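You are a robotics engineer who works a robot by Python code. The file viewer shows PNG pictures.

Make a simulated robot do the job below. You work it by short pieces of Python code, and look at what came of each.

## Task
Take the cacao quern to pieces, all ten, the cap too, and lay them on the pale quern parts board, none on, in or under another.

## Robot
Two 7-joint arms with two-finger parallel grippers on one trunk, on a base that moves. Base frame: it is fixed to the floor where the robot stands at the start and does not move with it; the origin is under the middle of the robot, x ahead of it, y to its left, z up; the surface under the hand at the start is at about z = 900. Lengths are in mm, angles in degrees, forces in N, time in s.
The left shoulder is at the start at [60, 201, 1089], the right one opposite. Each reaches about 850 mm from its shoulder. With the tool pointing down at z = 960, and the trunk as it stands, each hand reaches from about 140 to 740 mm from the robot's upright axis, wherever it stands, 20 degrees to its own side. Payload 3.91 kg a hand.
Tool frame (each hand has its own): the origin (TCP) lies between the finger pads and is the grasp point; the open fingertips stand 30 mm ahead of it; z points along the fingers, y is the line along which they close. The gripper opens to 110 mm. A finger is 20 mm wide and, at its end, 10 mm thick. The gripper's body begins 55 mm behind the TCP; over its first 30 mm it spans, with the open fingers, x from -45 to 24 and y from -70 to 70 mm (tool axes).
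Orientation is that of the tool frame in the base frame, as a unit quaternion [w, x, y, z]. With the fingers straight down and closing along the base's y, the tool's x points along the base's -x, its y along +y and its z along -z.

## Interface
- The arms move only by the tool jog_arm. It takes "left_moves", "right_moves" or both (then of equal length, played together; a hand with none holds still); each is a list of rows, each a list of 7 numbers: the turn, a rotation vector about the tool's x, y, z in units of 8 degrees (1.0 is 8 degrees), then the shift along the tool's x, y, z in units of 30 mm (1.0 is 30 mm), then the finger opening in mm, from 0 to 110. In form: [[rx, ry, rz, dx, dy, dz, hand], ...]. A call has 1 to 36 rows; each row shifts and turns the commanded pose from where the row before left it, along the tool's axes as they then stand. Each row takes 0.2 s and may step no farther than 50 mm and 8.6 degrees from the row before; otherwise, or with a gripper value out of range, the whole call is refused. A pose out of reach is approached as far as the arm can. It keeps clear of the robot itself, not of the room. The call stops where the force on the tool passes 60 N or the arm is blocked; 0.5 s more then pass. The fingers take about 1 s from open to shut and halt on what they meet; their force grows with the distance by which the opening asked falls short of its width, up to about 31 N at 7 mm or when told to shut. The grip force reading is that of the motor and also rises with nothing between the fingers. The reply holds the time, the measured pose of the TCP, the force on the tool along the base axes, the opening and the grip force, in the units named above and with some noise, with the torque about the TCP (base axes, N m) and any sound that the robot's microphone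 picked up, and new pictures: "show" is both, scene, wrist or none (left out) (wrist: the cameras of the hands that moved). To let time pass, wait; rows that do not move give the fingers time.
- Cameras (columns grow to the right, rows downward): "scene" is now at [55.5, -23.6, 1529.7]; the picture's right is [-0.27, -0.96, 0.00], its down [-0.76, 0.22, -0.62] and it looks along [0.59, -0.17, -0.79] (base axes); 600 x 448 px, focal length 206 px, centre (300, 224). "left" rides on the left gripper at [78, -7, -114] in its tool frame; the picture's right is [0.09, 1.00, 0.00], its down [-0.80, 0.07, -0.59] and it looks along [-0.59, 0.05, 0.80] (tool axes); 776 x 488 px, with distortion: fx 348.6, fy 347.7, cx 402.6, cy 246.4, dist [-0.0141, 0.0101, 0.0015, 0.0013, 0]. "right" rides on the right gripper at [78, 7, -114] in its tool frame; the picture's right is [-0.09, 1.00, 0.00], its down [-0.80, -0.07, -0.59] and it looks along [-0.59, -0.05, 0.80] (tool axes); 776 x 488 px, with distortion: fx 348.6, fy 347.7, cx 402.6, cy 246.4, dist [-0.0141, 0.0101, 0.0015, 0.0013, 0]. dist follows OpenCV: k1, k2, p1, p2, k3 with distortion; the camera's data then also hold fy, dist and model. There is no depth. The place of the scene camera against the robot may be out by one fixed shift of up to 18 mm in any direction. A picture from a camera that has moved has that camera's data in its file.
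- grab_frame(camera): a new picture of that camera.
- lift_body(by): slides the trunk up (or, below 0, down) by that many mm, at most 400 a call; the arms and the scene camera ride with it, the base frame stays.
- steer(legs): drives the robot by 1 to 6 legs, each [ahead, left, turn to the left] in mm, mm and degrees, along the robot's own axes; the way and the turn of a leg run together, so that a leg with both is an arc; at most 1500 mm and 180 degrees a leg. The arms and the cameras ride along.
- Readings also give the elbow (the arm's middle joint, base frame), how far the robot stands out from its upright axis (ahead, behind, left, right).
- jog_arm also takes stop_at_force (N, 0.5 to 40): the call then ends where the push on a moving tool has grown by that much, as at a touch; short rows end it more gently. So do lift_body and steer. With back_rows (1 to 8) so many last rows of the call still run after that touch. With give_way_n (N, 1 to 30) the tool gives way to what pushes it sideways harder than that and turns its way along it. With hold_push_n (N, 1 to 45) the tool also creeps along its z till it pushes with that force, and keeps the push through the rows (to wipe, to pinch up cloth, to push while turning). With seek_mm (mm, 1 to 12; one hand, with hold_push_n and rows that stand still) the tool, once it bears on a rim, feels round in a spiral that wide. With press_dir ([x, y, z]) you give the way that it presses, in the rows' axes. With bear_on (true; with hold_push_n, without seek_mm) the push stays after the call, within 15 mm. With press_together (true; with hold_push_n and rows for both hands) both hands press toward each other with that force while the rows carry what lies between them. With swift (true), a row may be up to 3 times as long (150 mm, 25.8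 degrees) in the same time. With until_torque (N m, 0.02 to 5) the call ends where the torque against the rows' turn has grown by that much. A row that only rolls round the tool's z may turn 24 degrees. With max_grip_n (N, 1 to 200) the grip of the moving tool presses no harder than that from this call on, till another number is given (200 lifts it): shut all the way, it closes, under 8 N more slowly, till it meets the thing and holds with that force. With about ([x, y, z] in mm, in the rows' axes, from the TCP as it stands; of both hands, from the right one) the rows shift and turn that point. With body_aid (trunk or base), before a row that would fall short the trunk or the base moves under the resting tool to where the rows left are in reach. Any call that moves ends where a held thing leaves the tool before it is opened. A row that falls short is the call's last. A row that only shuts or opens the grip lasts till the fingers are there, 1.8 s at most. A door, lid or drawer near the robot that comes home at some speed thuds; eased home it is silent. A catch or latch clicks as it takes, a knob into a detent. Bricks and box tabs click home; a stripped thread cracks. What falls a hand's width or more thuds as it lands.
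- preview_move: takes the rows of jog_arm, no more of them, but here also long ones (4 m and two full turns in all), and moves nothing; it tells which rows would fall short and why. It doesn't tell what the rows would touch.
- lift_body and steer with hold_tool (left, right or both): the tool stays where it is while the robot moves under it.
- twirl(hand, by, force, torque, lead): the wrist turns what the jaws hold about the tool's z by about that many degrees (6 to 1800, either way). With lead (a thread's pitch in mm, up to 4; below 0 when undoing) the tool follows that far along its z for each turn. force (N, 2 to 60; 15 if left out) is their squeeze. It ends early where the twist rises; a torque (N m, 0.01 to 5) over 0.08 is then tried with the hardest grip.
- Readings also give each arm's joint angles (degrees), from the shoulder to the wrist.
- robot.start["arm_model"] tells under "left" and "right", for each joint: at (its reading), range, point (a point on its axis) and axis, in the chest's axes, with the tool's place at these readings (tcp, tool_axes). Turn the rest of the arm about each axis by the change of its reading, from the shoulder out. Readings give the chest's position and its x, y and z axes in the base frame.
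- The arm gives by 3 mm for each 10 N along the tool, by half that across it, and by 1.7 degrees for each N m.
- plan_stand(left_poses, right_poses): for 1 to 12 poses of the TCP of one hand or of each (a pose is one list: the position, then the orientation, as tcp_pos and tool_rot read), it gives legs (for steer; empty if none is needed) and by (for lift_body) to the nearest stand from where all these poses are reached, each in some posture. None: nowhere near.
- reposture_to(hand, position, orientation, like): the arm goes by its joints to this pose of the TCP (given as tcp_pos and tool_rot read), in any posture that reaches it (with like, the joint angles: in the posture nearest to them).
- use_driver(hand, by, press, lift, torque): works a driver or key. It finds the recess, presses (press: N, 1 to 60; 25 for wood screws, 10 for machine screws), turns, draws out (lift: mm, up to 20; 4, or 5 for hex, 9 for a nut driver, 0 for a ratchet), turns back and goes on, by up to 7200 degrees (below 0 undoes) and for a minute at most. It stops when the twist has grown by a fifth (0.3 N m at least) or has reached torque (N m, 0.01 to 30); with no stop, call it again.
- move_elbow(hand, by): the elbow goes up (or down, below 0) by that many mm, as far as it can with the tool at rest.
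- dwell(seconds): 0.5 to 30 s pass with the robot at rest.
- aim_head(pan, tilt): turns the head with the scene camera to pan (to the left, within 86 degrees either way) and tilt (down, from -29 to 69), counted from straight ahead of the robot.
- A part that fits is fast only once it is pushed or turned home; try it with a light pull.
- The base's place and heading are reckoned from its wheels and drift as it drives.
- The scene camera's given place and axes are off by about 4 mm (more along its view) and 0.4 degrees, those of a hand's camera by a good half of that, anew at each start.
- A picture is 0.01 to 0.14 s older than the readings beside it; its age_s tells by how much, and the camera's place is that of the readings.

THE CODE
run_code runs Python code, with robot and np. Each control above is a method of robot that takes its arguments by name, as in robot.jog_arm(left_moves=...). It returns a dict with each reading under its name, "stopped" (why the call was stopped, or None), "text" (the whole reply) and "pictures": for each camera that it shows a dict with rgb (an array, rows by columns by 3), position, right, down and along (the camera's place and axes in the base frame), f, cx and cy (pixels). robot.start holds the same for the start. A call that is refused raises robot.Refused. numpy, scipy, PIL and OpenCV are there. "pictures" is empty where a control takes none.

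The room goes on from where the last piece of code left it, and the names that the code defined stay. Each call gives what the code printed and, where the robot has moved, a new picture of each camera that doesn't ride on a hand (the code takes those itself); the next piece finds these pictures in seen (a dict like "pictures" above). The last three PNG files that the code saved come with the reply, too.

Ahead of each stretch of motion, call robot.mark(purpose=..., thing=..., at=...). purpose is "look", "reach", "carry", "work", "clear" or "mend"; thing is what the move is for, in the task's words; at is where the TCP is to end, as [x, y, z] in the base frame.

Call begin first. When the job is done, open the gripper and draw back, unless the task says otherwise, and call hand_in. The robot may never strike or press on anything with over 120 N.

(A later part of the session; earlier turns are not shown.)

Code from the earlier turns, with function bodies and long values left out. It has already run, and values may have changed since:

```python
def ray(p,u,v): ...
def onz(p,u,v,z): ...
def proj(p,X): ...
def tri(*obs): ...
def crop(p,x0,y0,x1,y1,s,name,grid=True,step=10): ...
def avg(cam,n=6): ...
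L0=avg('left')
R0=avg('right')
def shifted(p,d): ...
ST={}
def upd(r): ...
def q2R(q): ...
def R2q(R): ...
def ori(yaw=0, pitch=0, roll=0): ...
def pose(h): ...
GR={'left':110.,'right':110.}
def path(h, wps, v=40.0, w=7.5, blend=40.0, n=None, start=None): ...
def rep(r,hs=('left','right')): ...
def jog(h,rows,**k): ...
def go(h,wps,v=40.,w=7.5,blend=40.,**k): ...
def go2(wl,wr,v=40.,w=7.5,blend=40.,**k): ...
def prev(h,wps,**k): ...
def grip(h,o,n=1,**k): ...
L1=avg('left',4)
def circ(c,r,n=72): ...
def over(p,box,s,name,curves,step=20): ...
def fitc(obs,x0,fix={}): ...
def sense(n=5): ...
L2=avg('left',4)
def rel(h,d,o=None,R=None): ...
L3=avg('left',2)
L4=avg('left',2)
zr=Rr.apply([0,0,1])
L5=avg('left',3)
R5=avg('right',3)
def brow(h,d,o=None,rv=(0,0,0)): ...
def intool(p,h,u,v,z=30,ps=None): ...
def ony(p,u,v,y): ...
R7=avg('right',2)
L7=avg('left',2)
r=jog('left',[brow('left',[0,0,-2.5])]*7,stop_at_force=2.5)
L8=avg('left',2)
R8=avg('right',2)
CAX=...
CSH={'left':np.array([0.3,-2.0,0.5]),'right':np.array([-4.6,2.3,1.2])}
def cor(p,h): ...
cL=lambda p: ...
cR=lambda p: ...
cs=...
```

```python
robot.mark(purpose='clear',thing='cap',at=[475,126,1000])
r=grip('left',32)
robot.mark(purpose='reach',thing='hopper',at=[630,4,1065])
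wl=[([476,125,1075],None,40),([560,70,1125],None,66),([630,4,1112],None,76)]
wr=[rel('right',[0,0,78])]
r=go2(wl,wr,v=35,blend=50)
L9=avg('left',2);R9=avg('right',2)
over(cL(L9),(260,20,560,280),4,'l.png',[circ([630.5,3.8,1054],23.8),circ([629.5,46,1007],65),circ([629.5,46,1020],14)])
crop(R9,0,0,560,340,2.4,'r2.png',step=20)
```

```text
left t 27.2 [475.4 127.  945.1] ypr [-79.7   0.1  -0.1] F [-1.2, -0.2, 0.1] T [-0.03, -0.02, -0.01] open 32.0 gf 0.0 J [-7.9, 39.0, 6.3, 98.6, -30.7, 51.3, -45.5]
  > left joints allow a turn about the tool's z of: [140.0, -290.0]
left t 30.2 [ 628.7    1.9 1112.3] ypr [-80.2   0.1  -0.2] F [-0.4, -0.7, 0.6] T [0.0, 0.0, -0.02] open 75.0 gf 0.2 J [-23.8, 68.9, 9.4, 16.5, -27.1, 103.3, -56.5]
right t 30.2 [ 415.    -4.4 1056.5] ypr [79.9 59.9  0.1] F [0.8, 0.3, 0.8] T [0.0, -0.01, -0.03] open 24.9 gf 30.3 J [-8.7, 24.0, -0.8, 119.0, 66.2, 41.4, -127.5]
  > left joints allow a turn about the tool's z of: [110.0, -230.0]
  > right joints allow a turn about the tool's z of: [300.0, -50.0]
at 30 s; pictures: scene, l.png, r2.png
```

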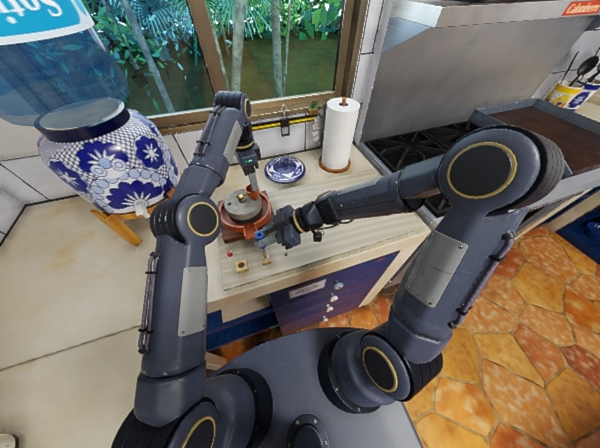

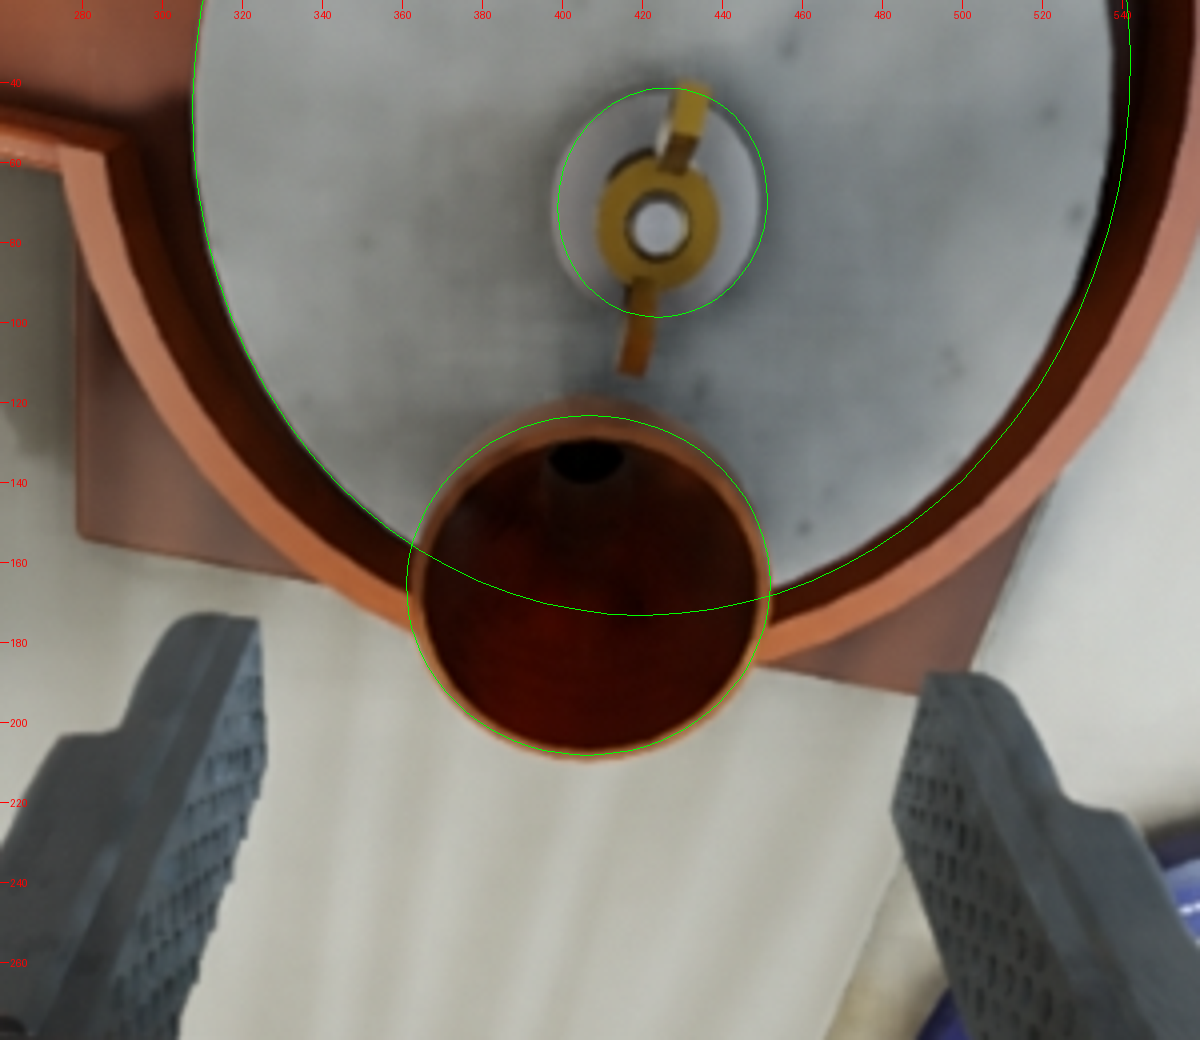

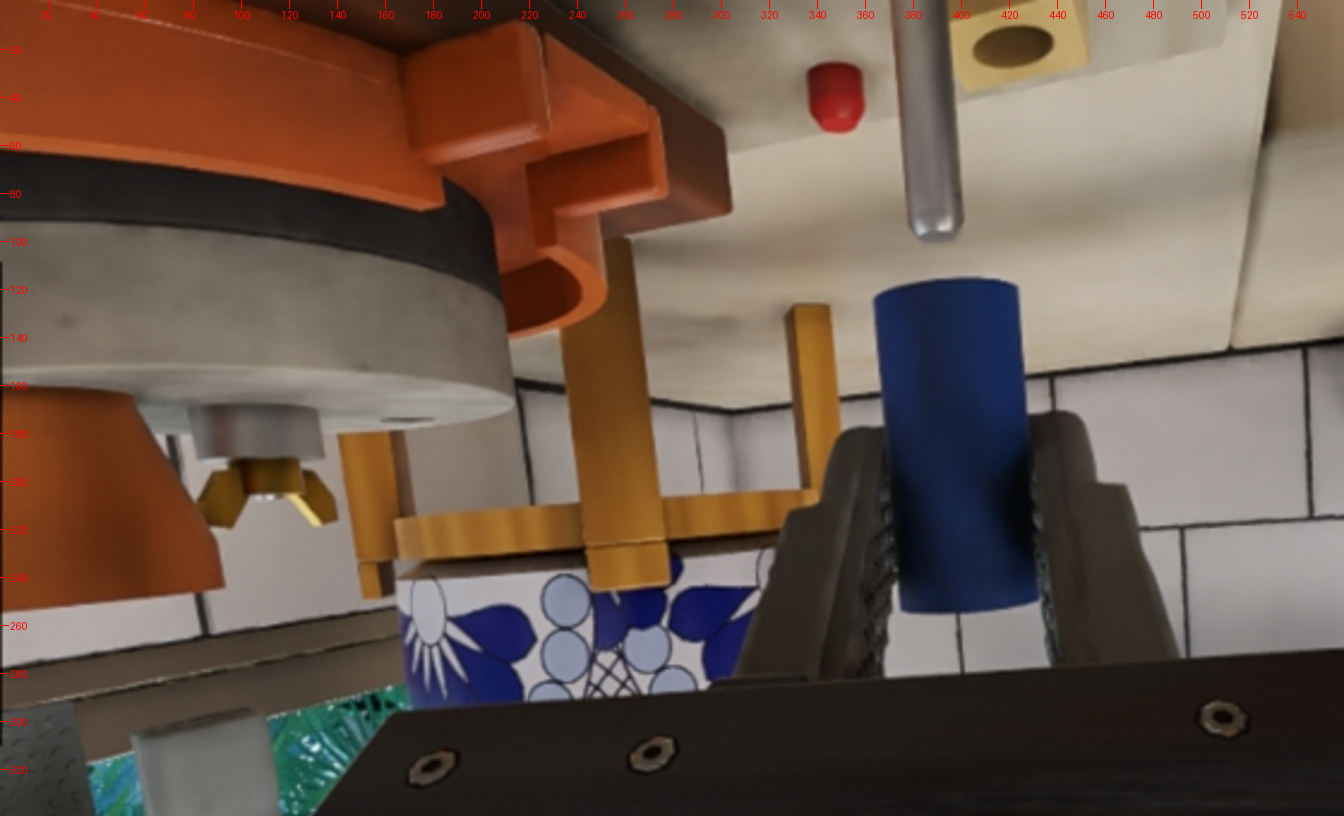

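```python
robot.mark(purpose='carry',thing='blue handle grip',at=[420,-74,959])
wl=[([630.3,3.4,1070],None,66)]
wr=[([417.5,-55,1050],),([420,-73.9,1010],),([420,-73.9,978],)]
r=go2(wl,wr,v=30,blend=40)
L10=avg('left',2);R10=avg('right',3)
over(cL(L10),(260,40,560,290),4,'l.png',[circ([630.5,3.6,1056],23.6)])
crop(R10,340,60,460,160,9,'r2.png',step=10)
```

```text
left t 32.1 [ 632.1    3.3 1070.7] ypr [-80.2   0.1   0.1] F [-0.3, -0.3, 0.6] T [0.06, 0.01, -0.02] open 67.2 gf 0.1 J [-21.5, 66.5, 9.4, 28.5, -26.7, 93.8, -54.0]
right t 32.1 [420.9 -74.  978. ] ypr [79.7 59.9  0.1] F [0.8, 0.3, 0.0] T [-0.04, -0.02, 0.0] open 24.9 gf 31.6 J [3.7, 32.8, -5.4, 118.9, 66.8, 47.9, -145.4]
  > left joints allow a turn about the tool's z of: [120.0, -230.0]
  > right joints allow a turn about the tool's z of: [320.0, -30.0]
at 32 s; pictures: scene, l.png, r2.png
```

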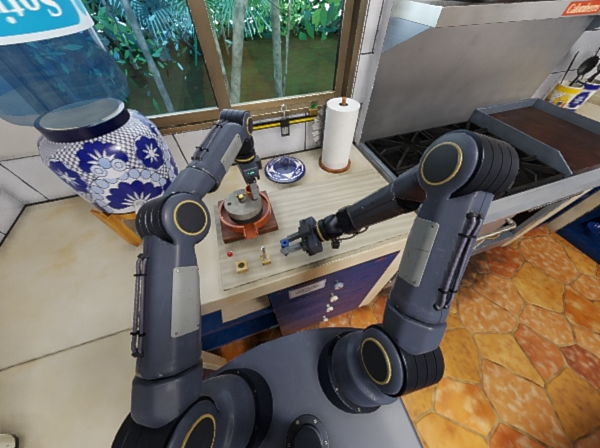

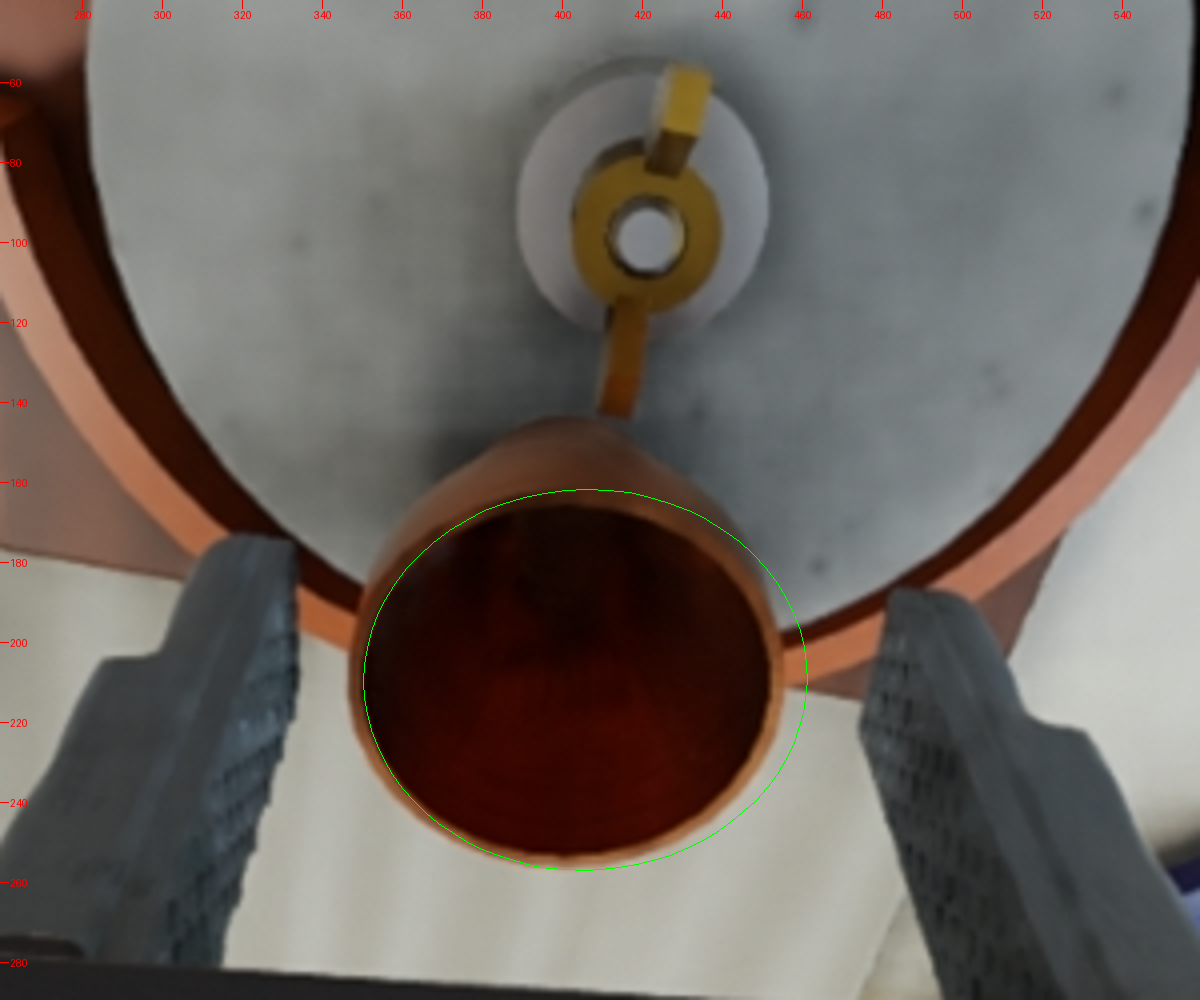

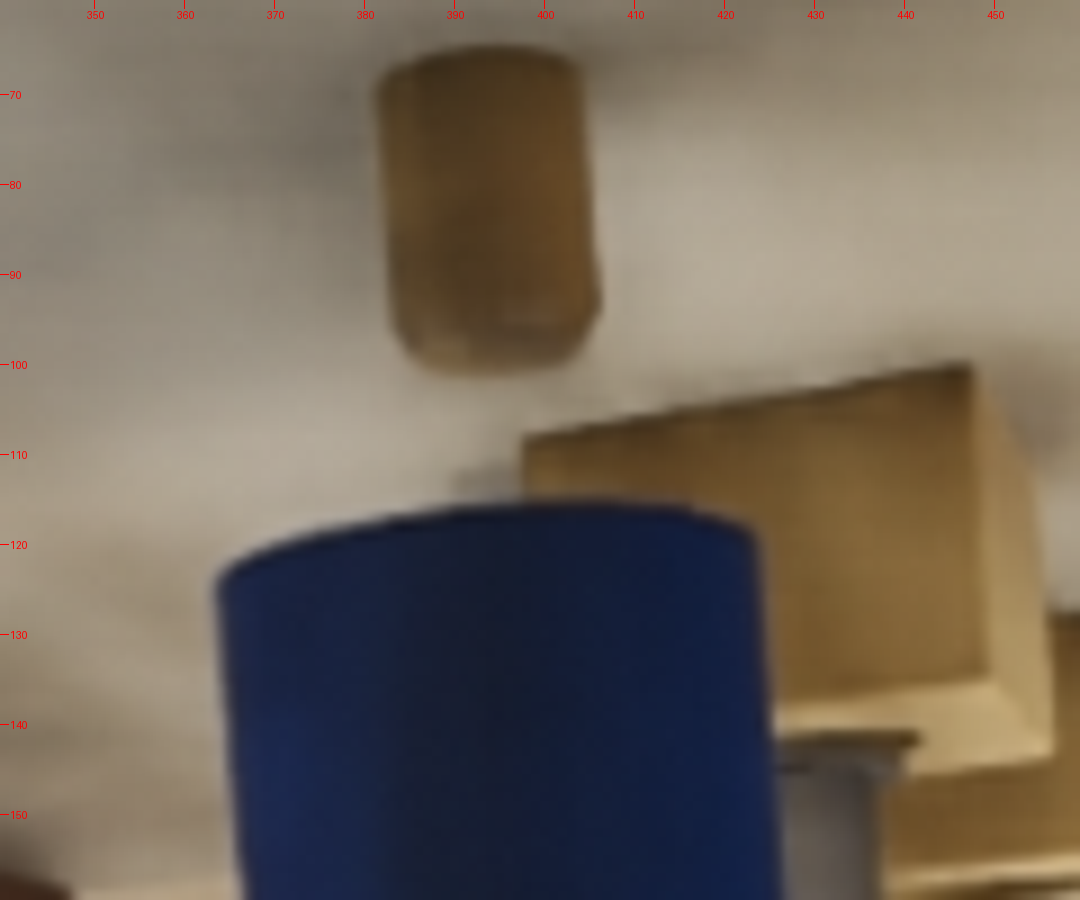

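```python
a=cR(R10); b=cR(R8)
for z in (911,912,913):
    print(z,'peg near',onz(a,392.6,64.6,z),'sock corners now',onz(a,397.6,108,z),onz(a,447.3,99.8,z),'before',onz(b,344,63.5,z))
for y in (-63,-61,-59,-57):
    A=ony(a,363.5,124,y);B=ony(a,423.7,119,y); print(y,(A+B)/2,np.linalg.norm(A-B)*np.cos(np.radians(14)))
for y in (8,10,12): print(ony(b,393.6,121.5,y))
```

```text
911 peg near [421.38 -56.24 911.  ] sock corners now [434.3    6.81 911.  ] [404.16   4.95 911.  ] before [434.68   2.99 911.  ]
912 peg near [420.83 -58.72 912.  ] sock corners now [433.54   3.29 912.  ] [403.9    1.46 912.  ] before [433.83   0.67 912.  ]
913 peg near [420.28 -61.19 913.  ] sock corners now [432.78  -0.23 913.  ] [403.63  -2.03 913.  ] before [432.98  -1.66 913.  ]
-63 [421.54 -63.   935.9 ] 24.641091965920783
-61 [422.01 -61.   935.41] 24.985458036220752
-59 [422.48 -59.   934.91] 25.32982410652079
-57 [422.94 -57.   934.41] 25.674190176820762
[417.26   8.   934.97]
[417.72  10.   934.48]
[418.18  12.   933.98]
at 32 s; pictures: none, as the robot has not moved
```

```python
rows=[brow('right',[-1,.4,-4])]+[brow('right',[0,0,-2.5])]*8
r=jog('right',rows,stop_at_force=3.5)
R11=avg('right',2)
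crop(R11,280,60,540,290,4,'r2.png',step=20)
```

```text
STOPPED: stopped in row 9 (right hand): the force on the tool changed by as much as was asked; the commanded pose now lies on the row's line, as far along as the tool got
right t 34.6 [420.9 -73.7 955.1] ypr [79.9 60.1  0.1] F [-1.0, 1.3, -0.5] T [0.02, 0.02, -0.01] open 24.9 gf 31.0 J [5.7, 36.4, -4.6, 118.8, 68.8, 46.9, -150.1]
  > right joints allow a turn about the tool's z of: [320.0, -140.0]
  > stopped in row 9 (right hand): the force on the tool changed by as much as was asked; the commanded pose now lies on the row's line, as far along as the tool got
at 35 s; pictures: scene, r2.png
```

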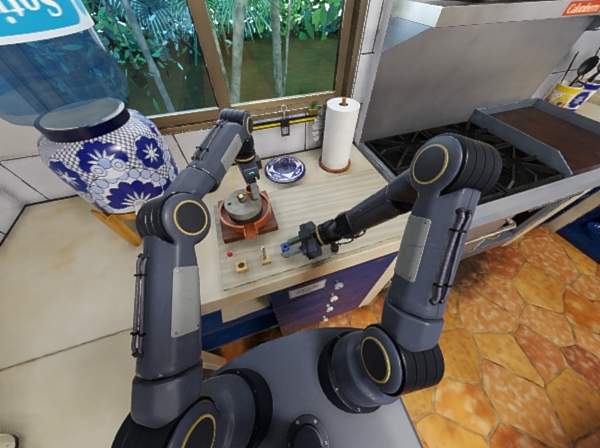

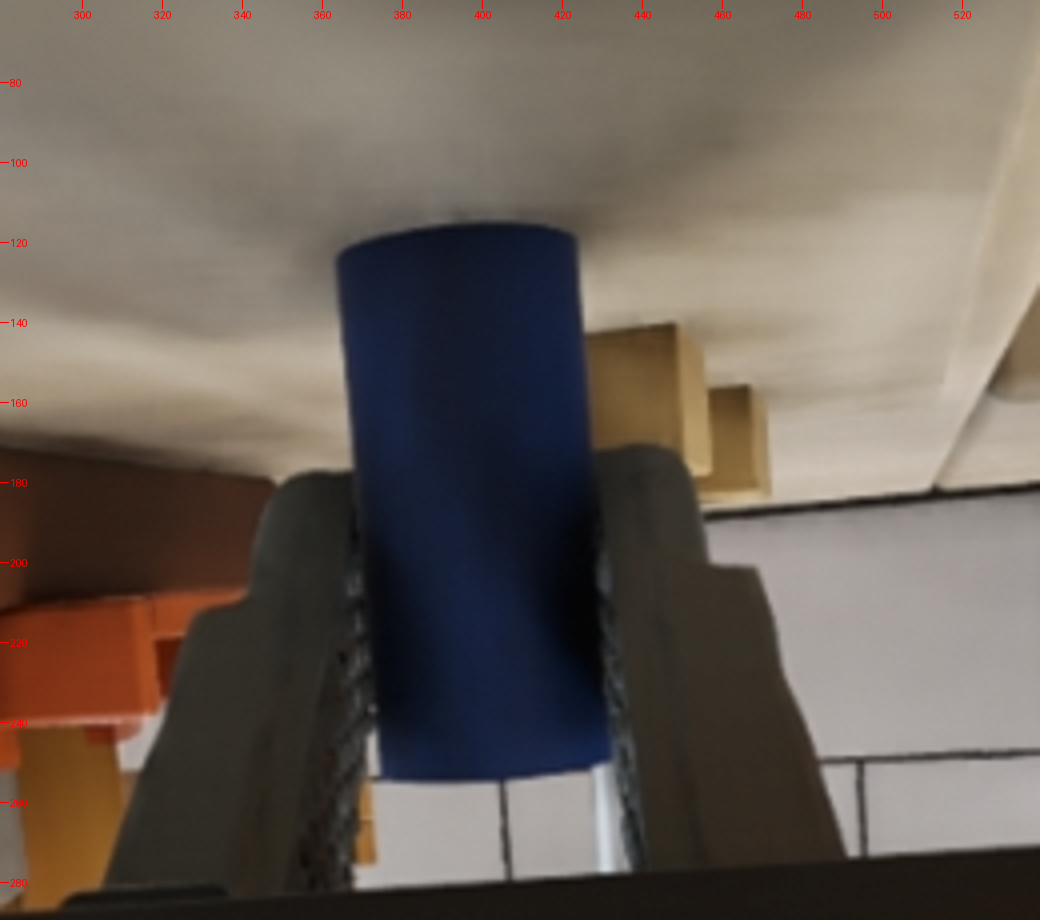

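```python
def jog2(a,b,**k):
    r=upd(robot.jog_arm(left_moves=a,right_moves=b,**k));GR['left']=a[-1][6];GR['right']=b[-1][6];rep(r);return r
robot.mark(purpose='clear',thing='blue handle grip',at=[590,-170,1060])
r=grip('right',50)
p=pose('right')[0]
wr=[(p-50*zr+[0,0,15],None,60),([590,-170,1060],ori(90,35),70)]
prev('right',wr)
r=go('right',wr,v=38)
robot.mark(purpose='reach',thing='hopper',at=[630,3,1070])
r=jog('left',[brow('left',[-1.8,-.4,0],60),brow('left',[0,0,0],0)],max_grip_n=16)
L11=avg('left',2);R11=avg('right',2)
crop(L11,260,40,560,290,4,'l.png',step=20)
crop(R11,200,120,480,300,4.5,'r2.png',step=20)
```

```text
right t 35.6 [420.5 -73.5 954.7] ypr [79.7 60.1  0.3] F [0.9, -0.1, -0.1] T [-0.01, 0.01, 0.0] open 49.6 gf 0.1 J [5.7, 36.5, -4.5, 118.9, 69.0, 46.8, -150.2]
  > right joints allow a turn about the tool's z of: [320.0, -140.0]
right every row is in reach
right t 38.0 [ 587.5 -171.1 1061.9] ypr [89.9 34.8  0.1] F [-0.3, 0.0, 0.3] T [-0.02, -0.02, -0.01] open 70.7 gf 0.2 J [-6.5, 43.1, -18.9, 64.4, 28.1, 77.6, -104.6]
  > right joints allow a turn about the tool's z of: [290.0, -80.0]
left t 39.5 [ 630.1    2.7 1071.6] ypr [-79.9  -0.   -0.2] F [-1.2, 0.1, -0.2] T [-0.02, 0.05, 0.02] open 47.2 gf 14.0 J [-21.6, 66.2, 9.4, 29.0, -26.6, 94.0, -53.8]
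  > left joints allow a turn about the tool's z of: [120.0, -230.0]
at 39 s; pictures: scene, l.png, r2.png
```

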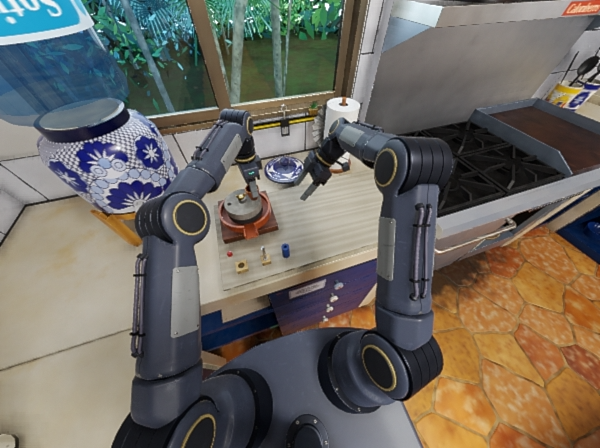

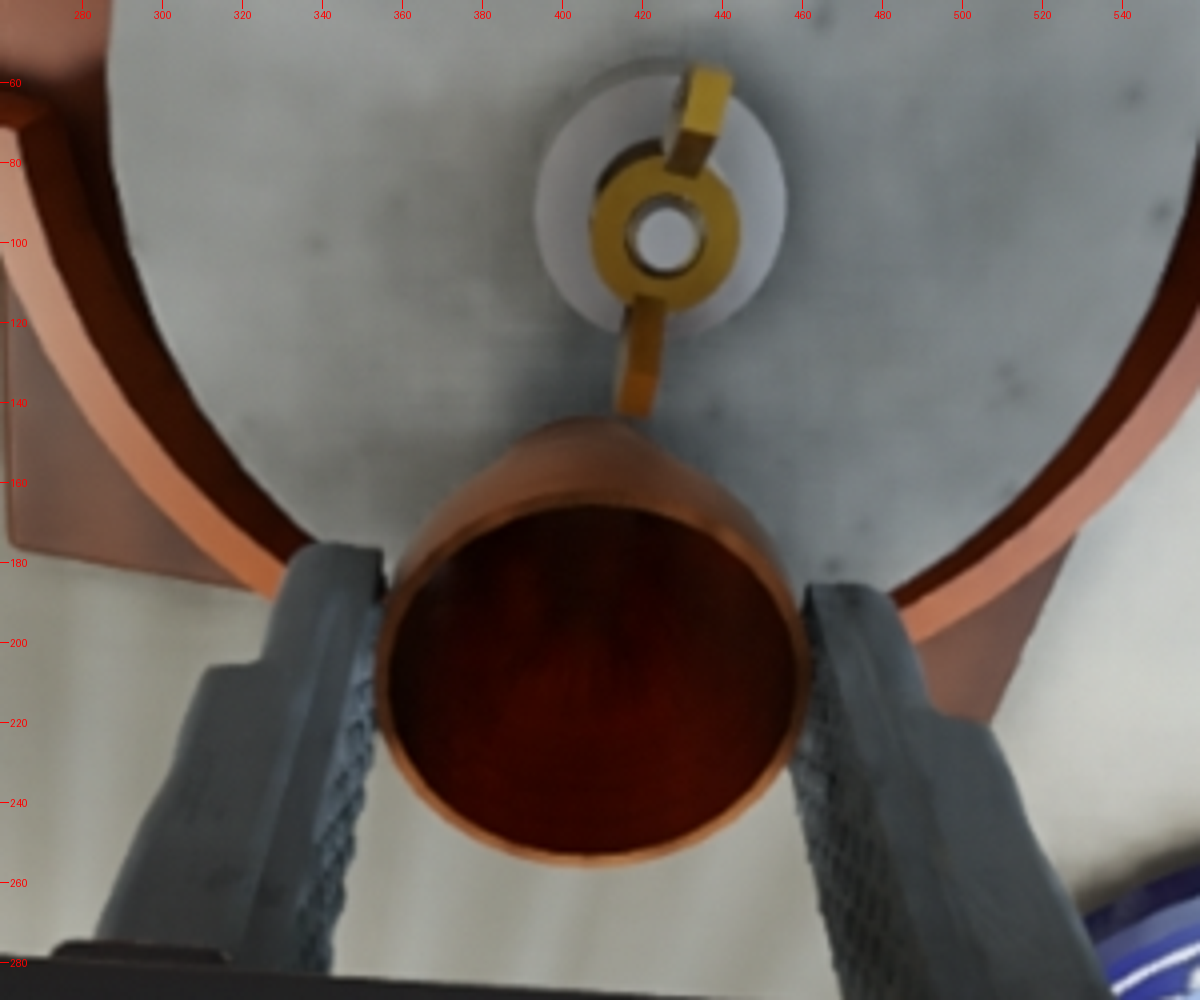

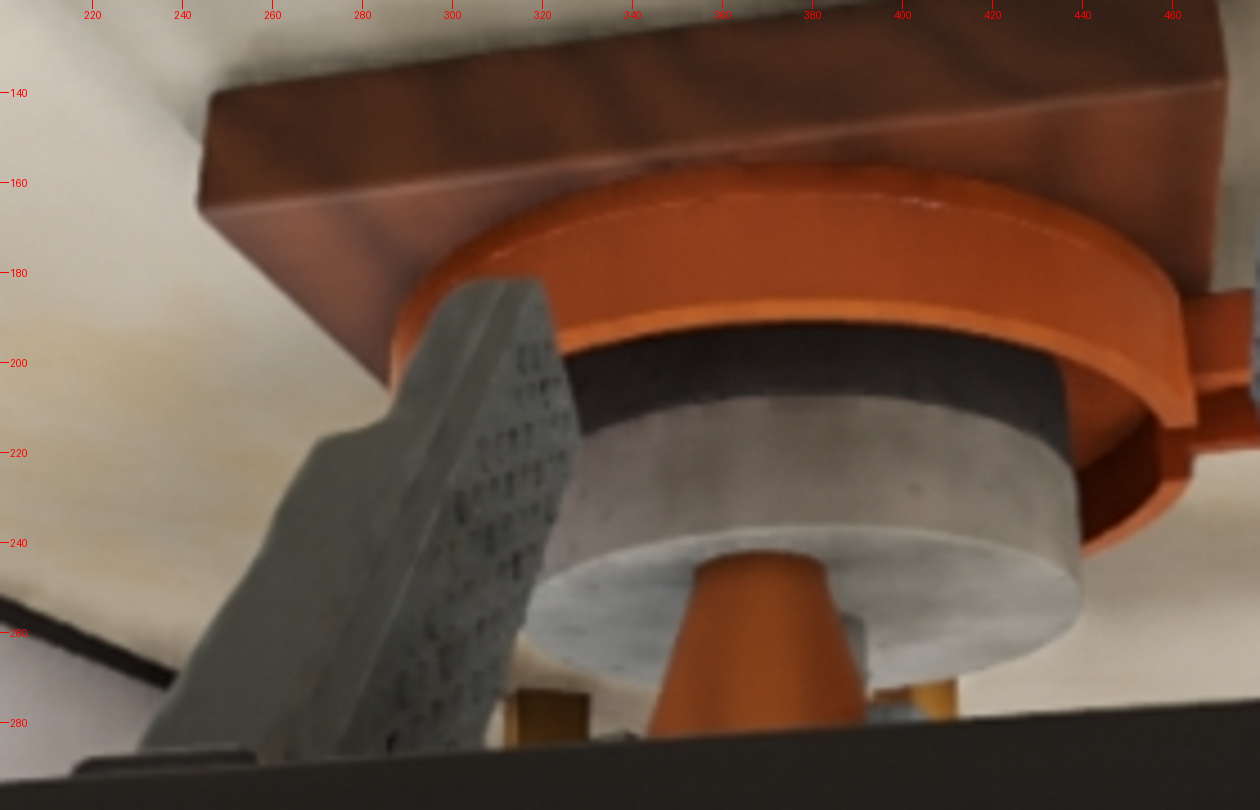

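```python
robot.mark(purpose='work',thing='hopper',at=[630,3,1102])
r=jog('left',[brow('left',[0,0,d]) for d in (2,4,5,5,5,5,4)],stop_at_force=12)
L12=avg('left',2);R12=avg('right',2)
crop(L12,260,40,560,290,4,'l.png',step=20)
crop(R12,300,200,460,300,7,'r2.png',step=20)
```

```text
left t 42.0 [ 628.8    2.6 1102.4] ypr [-80.    0.1   0.4] F [1.1, -1.2, -0.7] T [0.02, 0.0, 0.01] open 47.2 gf 14.7 J [-23.0, 66.0, 9.2, 24.1, -26.6, 98.5, -54.8]
  > left joints allow a turn about the tool's z of: [120.0, -230.0]
at 42 s; pictures: scene, l.png, r2.png
```

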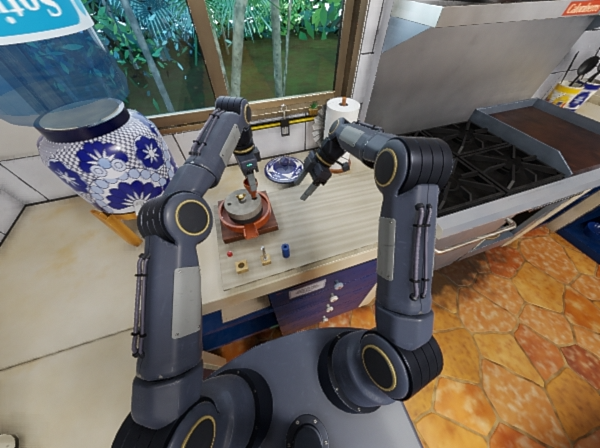

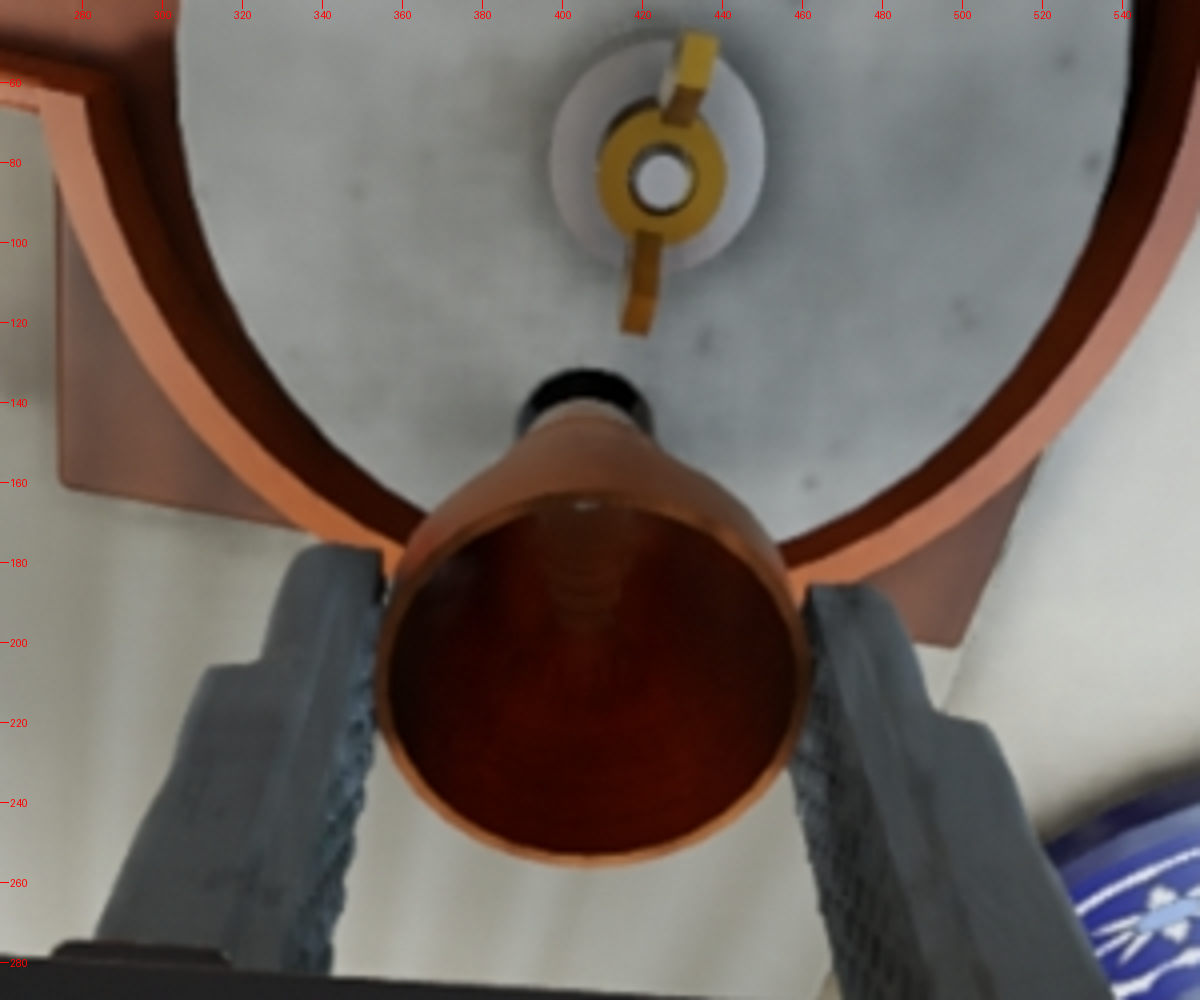

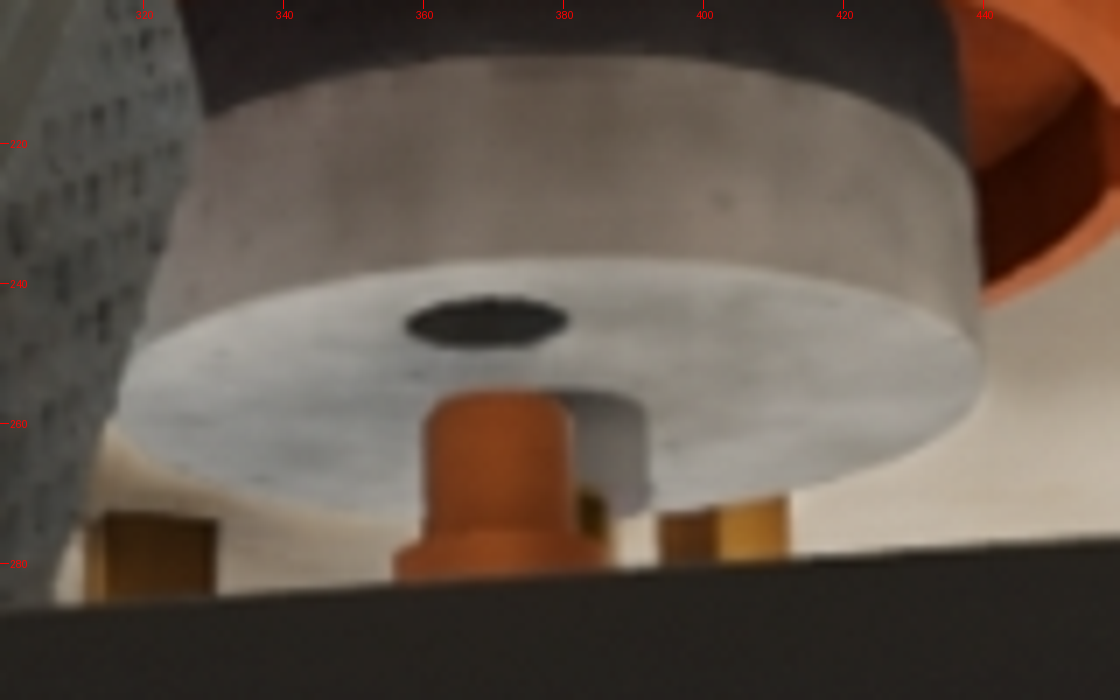

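```python
robot.mark(purpose='carry',thing='hopper',at=[414,89.7,996])
r=go('left',[([570,8,1110],),([414,89.7,1075],ori(-80)),([414,89.7,1025],)],v=36,blend=50)
L13=avg('left',3);R13=avg('right',2)
p=pose('left')[0]
over(cL(L13),(350,90,470,190),9,'l.png',[circ([414,89.7,933],10.3),circ(p-[0,0,82],9.3)],step=10)
crop(R13,480,140,620,260,8,'r2.png',step=10)
```

```text
left t 45.0 [ 412.4   90.7 1023.8] ypr [-80.   -0.1  -0.1] F [-0.7, -0.2, -0.2] T [0.02, -0.01, -0.01] open 47.2 gf 14.0 J [-16.2, 26.6, 9.2, 105.4, -26.0, 59.8, -39.8]
  > left joints allow a turn about the tool's z of: [160.0, -290.0]
at 45 s; pictures: scene, l.png, r2.png
```

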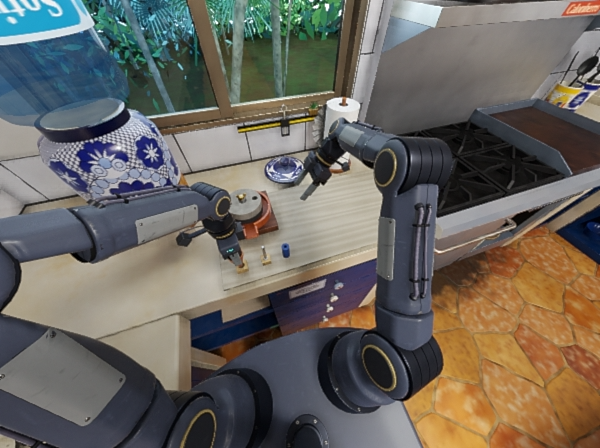

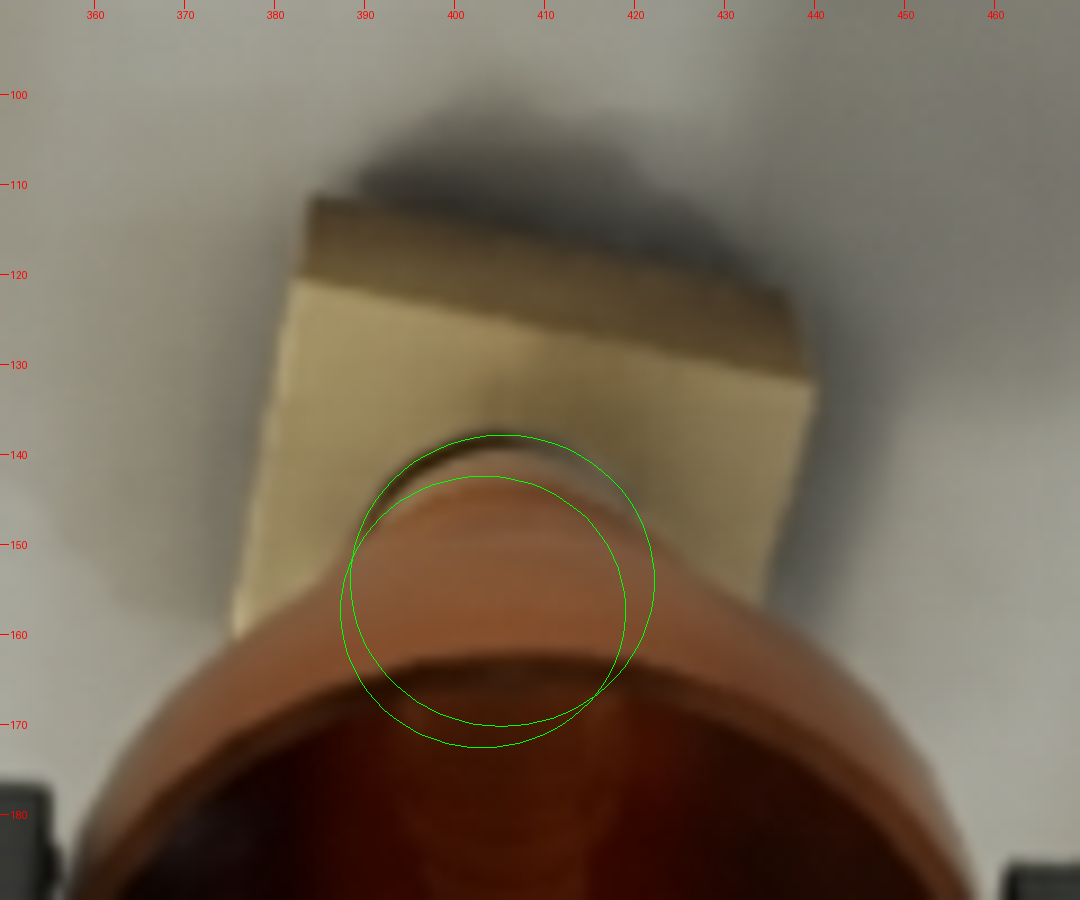

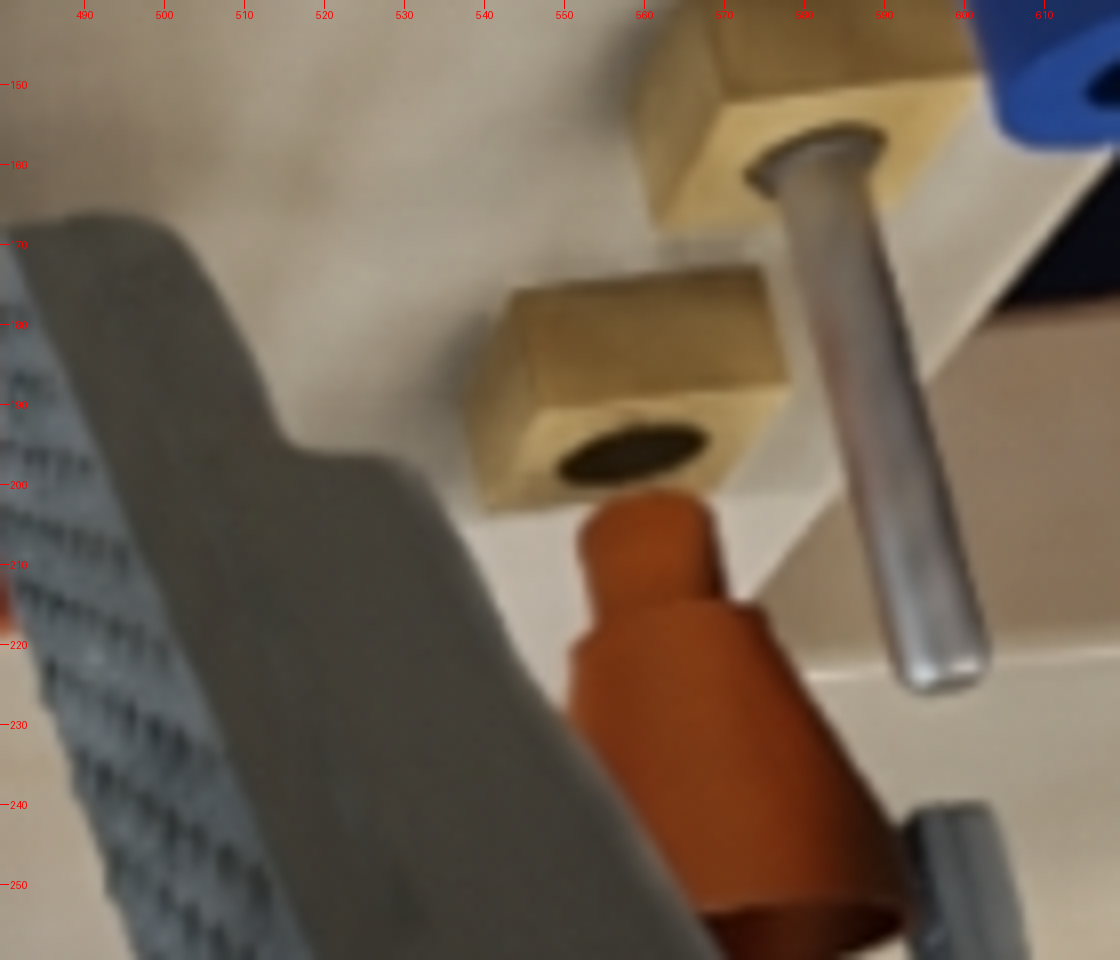

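```python
rows=[brow('left',[.5,-2.1,-4])]+[brow('left',[0,0,-3.5])]*6+[brow('left',[0,0,-2])]*4
r=jog('left',rows,stop_at_force=3.5)
R14=avg('right',2)
crop(R14,480,140,620,260,8,'r2.png',step=10)
print('nut',tri((cL(L1),332,184.2),(cL(L2),318,162.7),(cL(L3),321.5,165.3),(cL(L4),335,132.8),(cL(L9),424,76.3),(cL(L10),421,99),(cL(L11),425.7,99.2),(cL(L12),424.8,84.7)))
print('wing+',tri((cL(L3),345.8,171.5),(cL(L4),354.2,136.6),(cL(L11),436,63.5),(cL(L12),433,54)))
print('wing-',tri((cL(L3),292.5,170.5),(cL(L4),312,136),(cL(L11),418.5,138),(cL(L12),418.7,118)))
crop(R9,60,150,160,240,10,'r.png')
a=cR(R9)
def onv(p,u,v,c):
    o,d=ray(p,u,v); n=np.array([c[0]-o[0],c[1]-o[1],0]); return o+d*(n@(np.r_[c[:2],0]-o))/(n@d)
for uv in [(106,169),(108,190),(109,206),(93,219),(133,218),(82,208),(139,214)]: print(uv,onv(a,*uv,[626,47]))
```

```text
STOPPED: stopped in row 11 (left hand): the force on the tool changed by as much as was asked; the commanded pose now lies on the row's line, as far along as the tool got
left t 47.7 [414.4  89.2 995.8] ypr [-80.   -0.1  -0.2] F [-0.2, 0.4, -1.0] T [-0.01, 0.04, -0.04] open 47.2 gf 14.3 J [-15.9, 29.8, 8.2, 106.9, -27.7, 55.3, -38.4]
  > left joints allow a turn about the tool's z of: [160.0, -290.0]
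  > stopped in row 11 (left hand): the force on the tool changed by as much as was asked; the commanded pose now lies on the row's line, as far along as the tool got
nut (array([ 626.8,   46.2, 1033.9]), [0.8, 1.2, 0.7, 0.4, 1.5, 1.4, 0.2, 1.0])
wing+ (array([ 625.3,   60.6, 1043.2]), [0.8, 0.5, 0.4, 0.7])
wing- (array([ 627. ,   32.6, 1043.5]), [0.8, 0.4, 0.3, 0.8])
(106, 169) [ 623.62   50.17 1007.52]
(108, 190) [ 624.07   49.56 1021.38]
(109, 206) [ 624.59   48.88 1032.  ]
(93, 219) [ 630.05   41.61 1039.99]
(133, 218) [ 617.55   58.23 1040.99]
(82, 208) [ 632.67   38.13 1032.52]
(139, 214) [ 615.34   61.17 1038.48]
at 48 s; pictures: scene, r2.png, r.png
```

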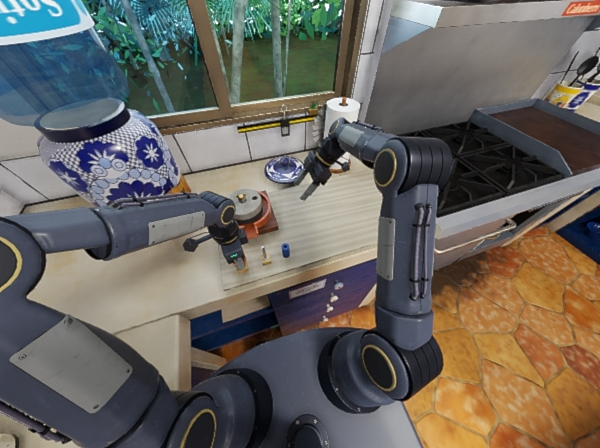

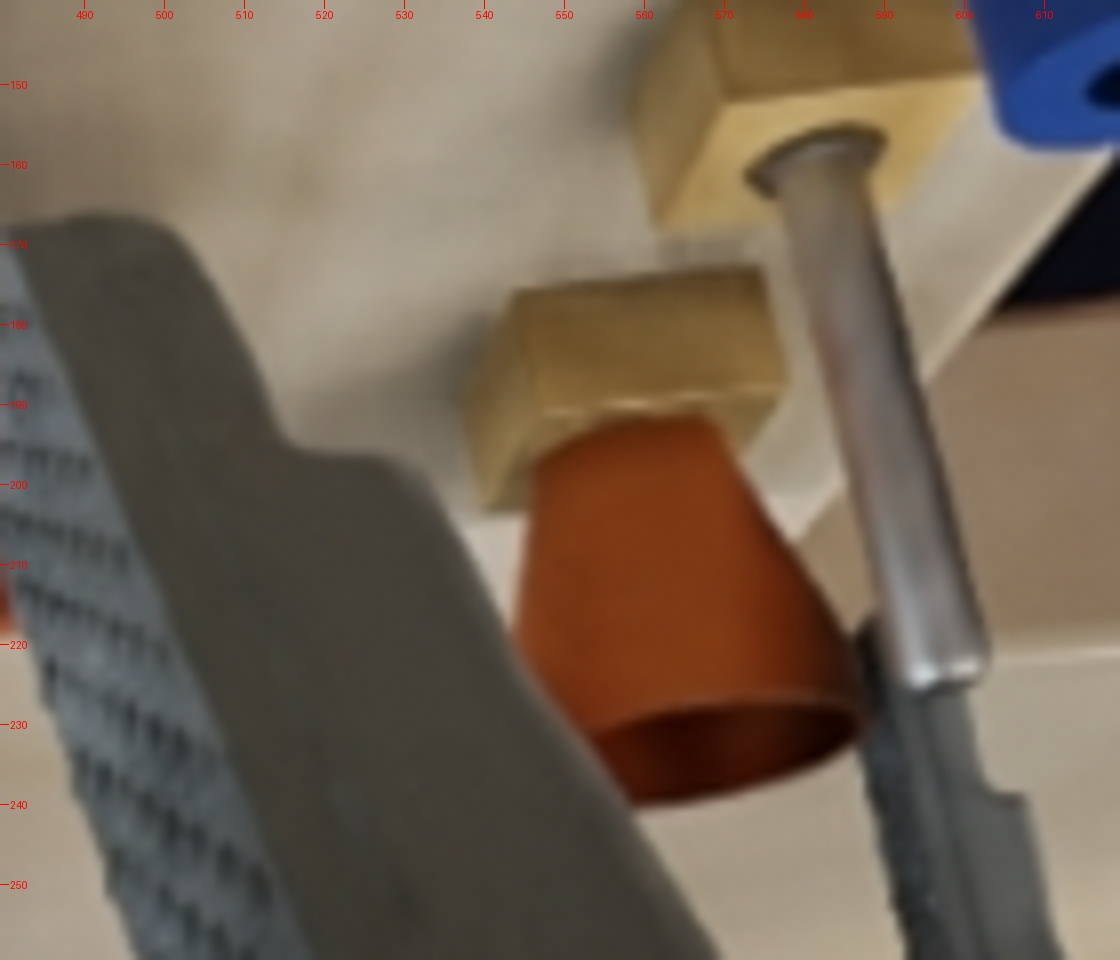

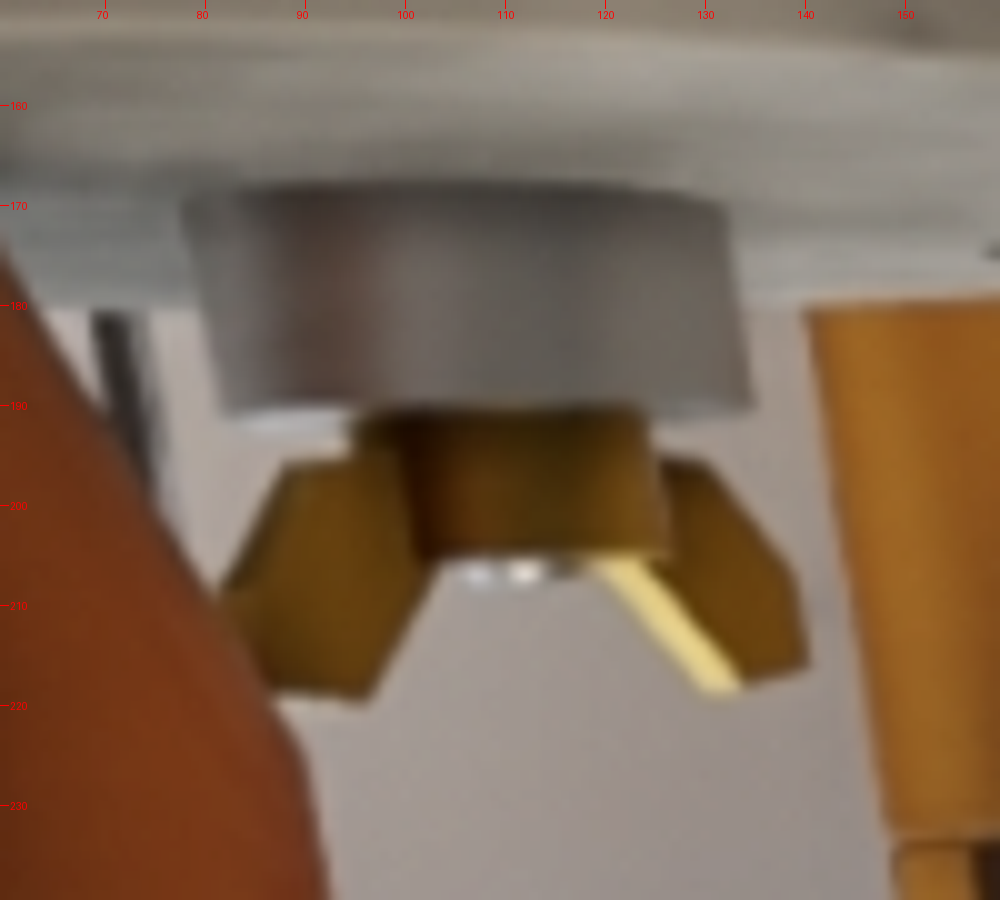

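```python
robot.mark(purpose='clear',thing='hopper',at=[414,89,1060])
r=grip('left',62,max_grip_n=200)
robot.mark(purpose='reach',thing='wing nut',at=[626.8,46.3,1054.5])
r=go('left',[([414.5,89,1085],None,62),([626.8,46.3,1105],ori(-86.7),44),([626.8,46.3,1066],None,40)],v=38,blend=40)
L15=avg('left',3)
p=pose('left')[0]
over(cL(L15),(320,110,500,260),6,'l.png',[circ([p[0],p[1],1032],8.2),circ([p[0],p[1],1022],14),[[p[0],p[1],1033.5]]],step=10)
R15=avg('right',2);crop(R15,320,220,440,300,8,'r2.png',step=10)
```

```text
left t 48.5 [414.6  89.1 995.8] ypr [-80.   -0.1  -0.2] F [-0.6, -0.7, -0.2] T [0.0, 0.03, -0.03] open 62.0 gf 0.1 J [-15.9, 29.9, 8.2, 106.9, -27.7, 55.2, -38.4]
  > left joints allow a turn about the tool's z of: [160.0, -290.0]
left t 51.3 [ 628.    44.7 1065.7] ypr [-86.7  -0.1   0.1] F [-0.5, 0.1, 0.6] T [0.01, -0.04, 0.03] open 41.6 gf 0.2 J [-17.3, 60.5, 9.6, 38.7, -27.0, 89.3, -61.8]
  > left joints allow a turn about the tool's z of: [110.0, -250.0]
at 51 s; pictures: scene, l.png, r2.png
```

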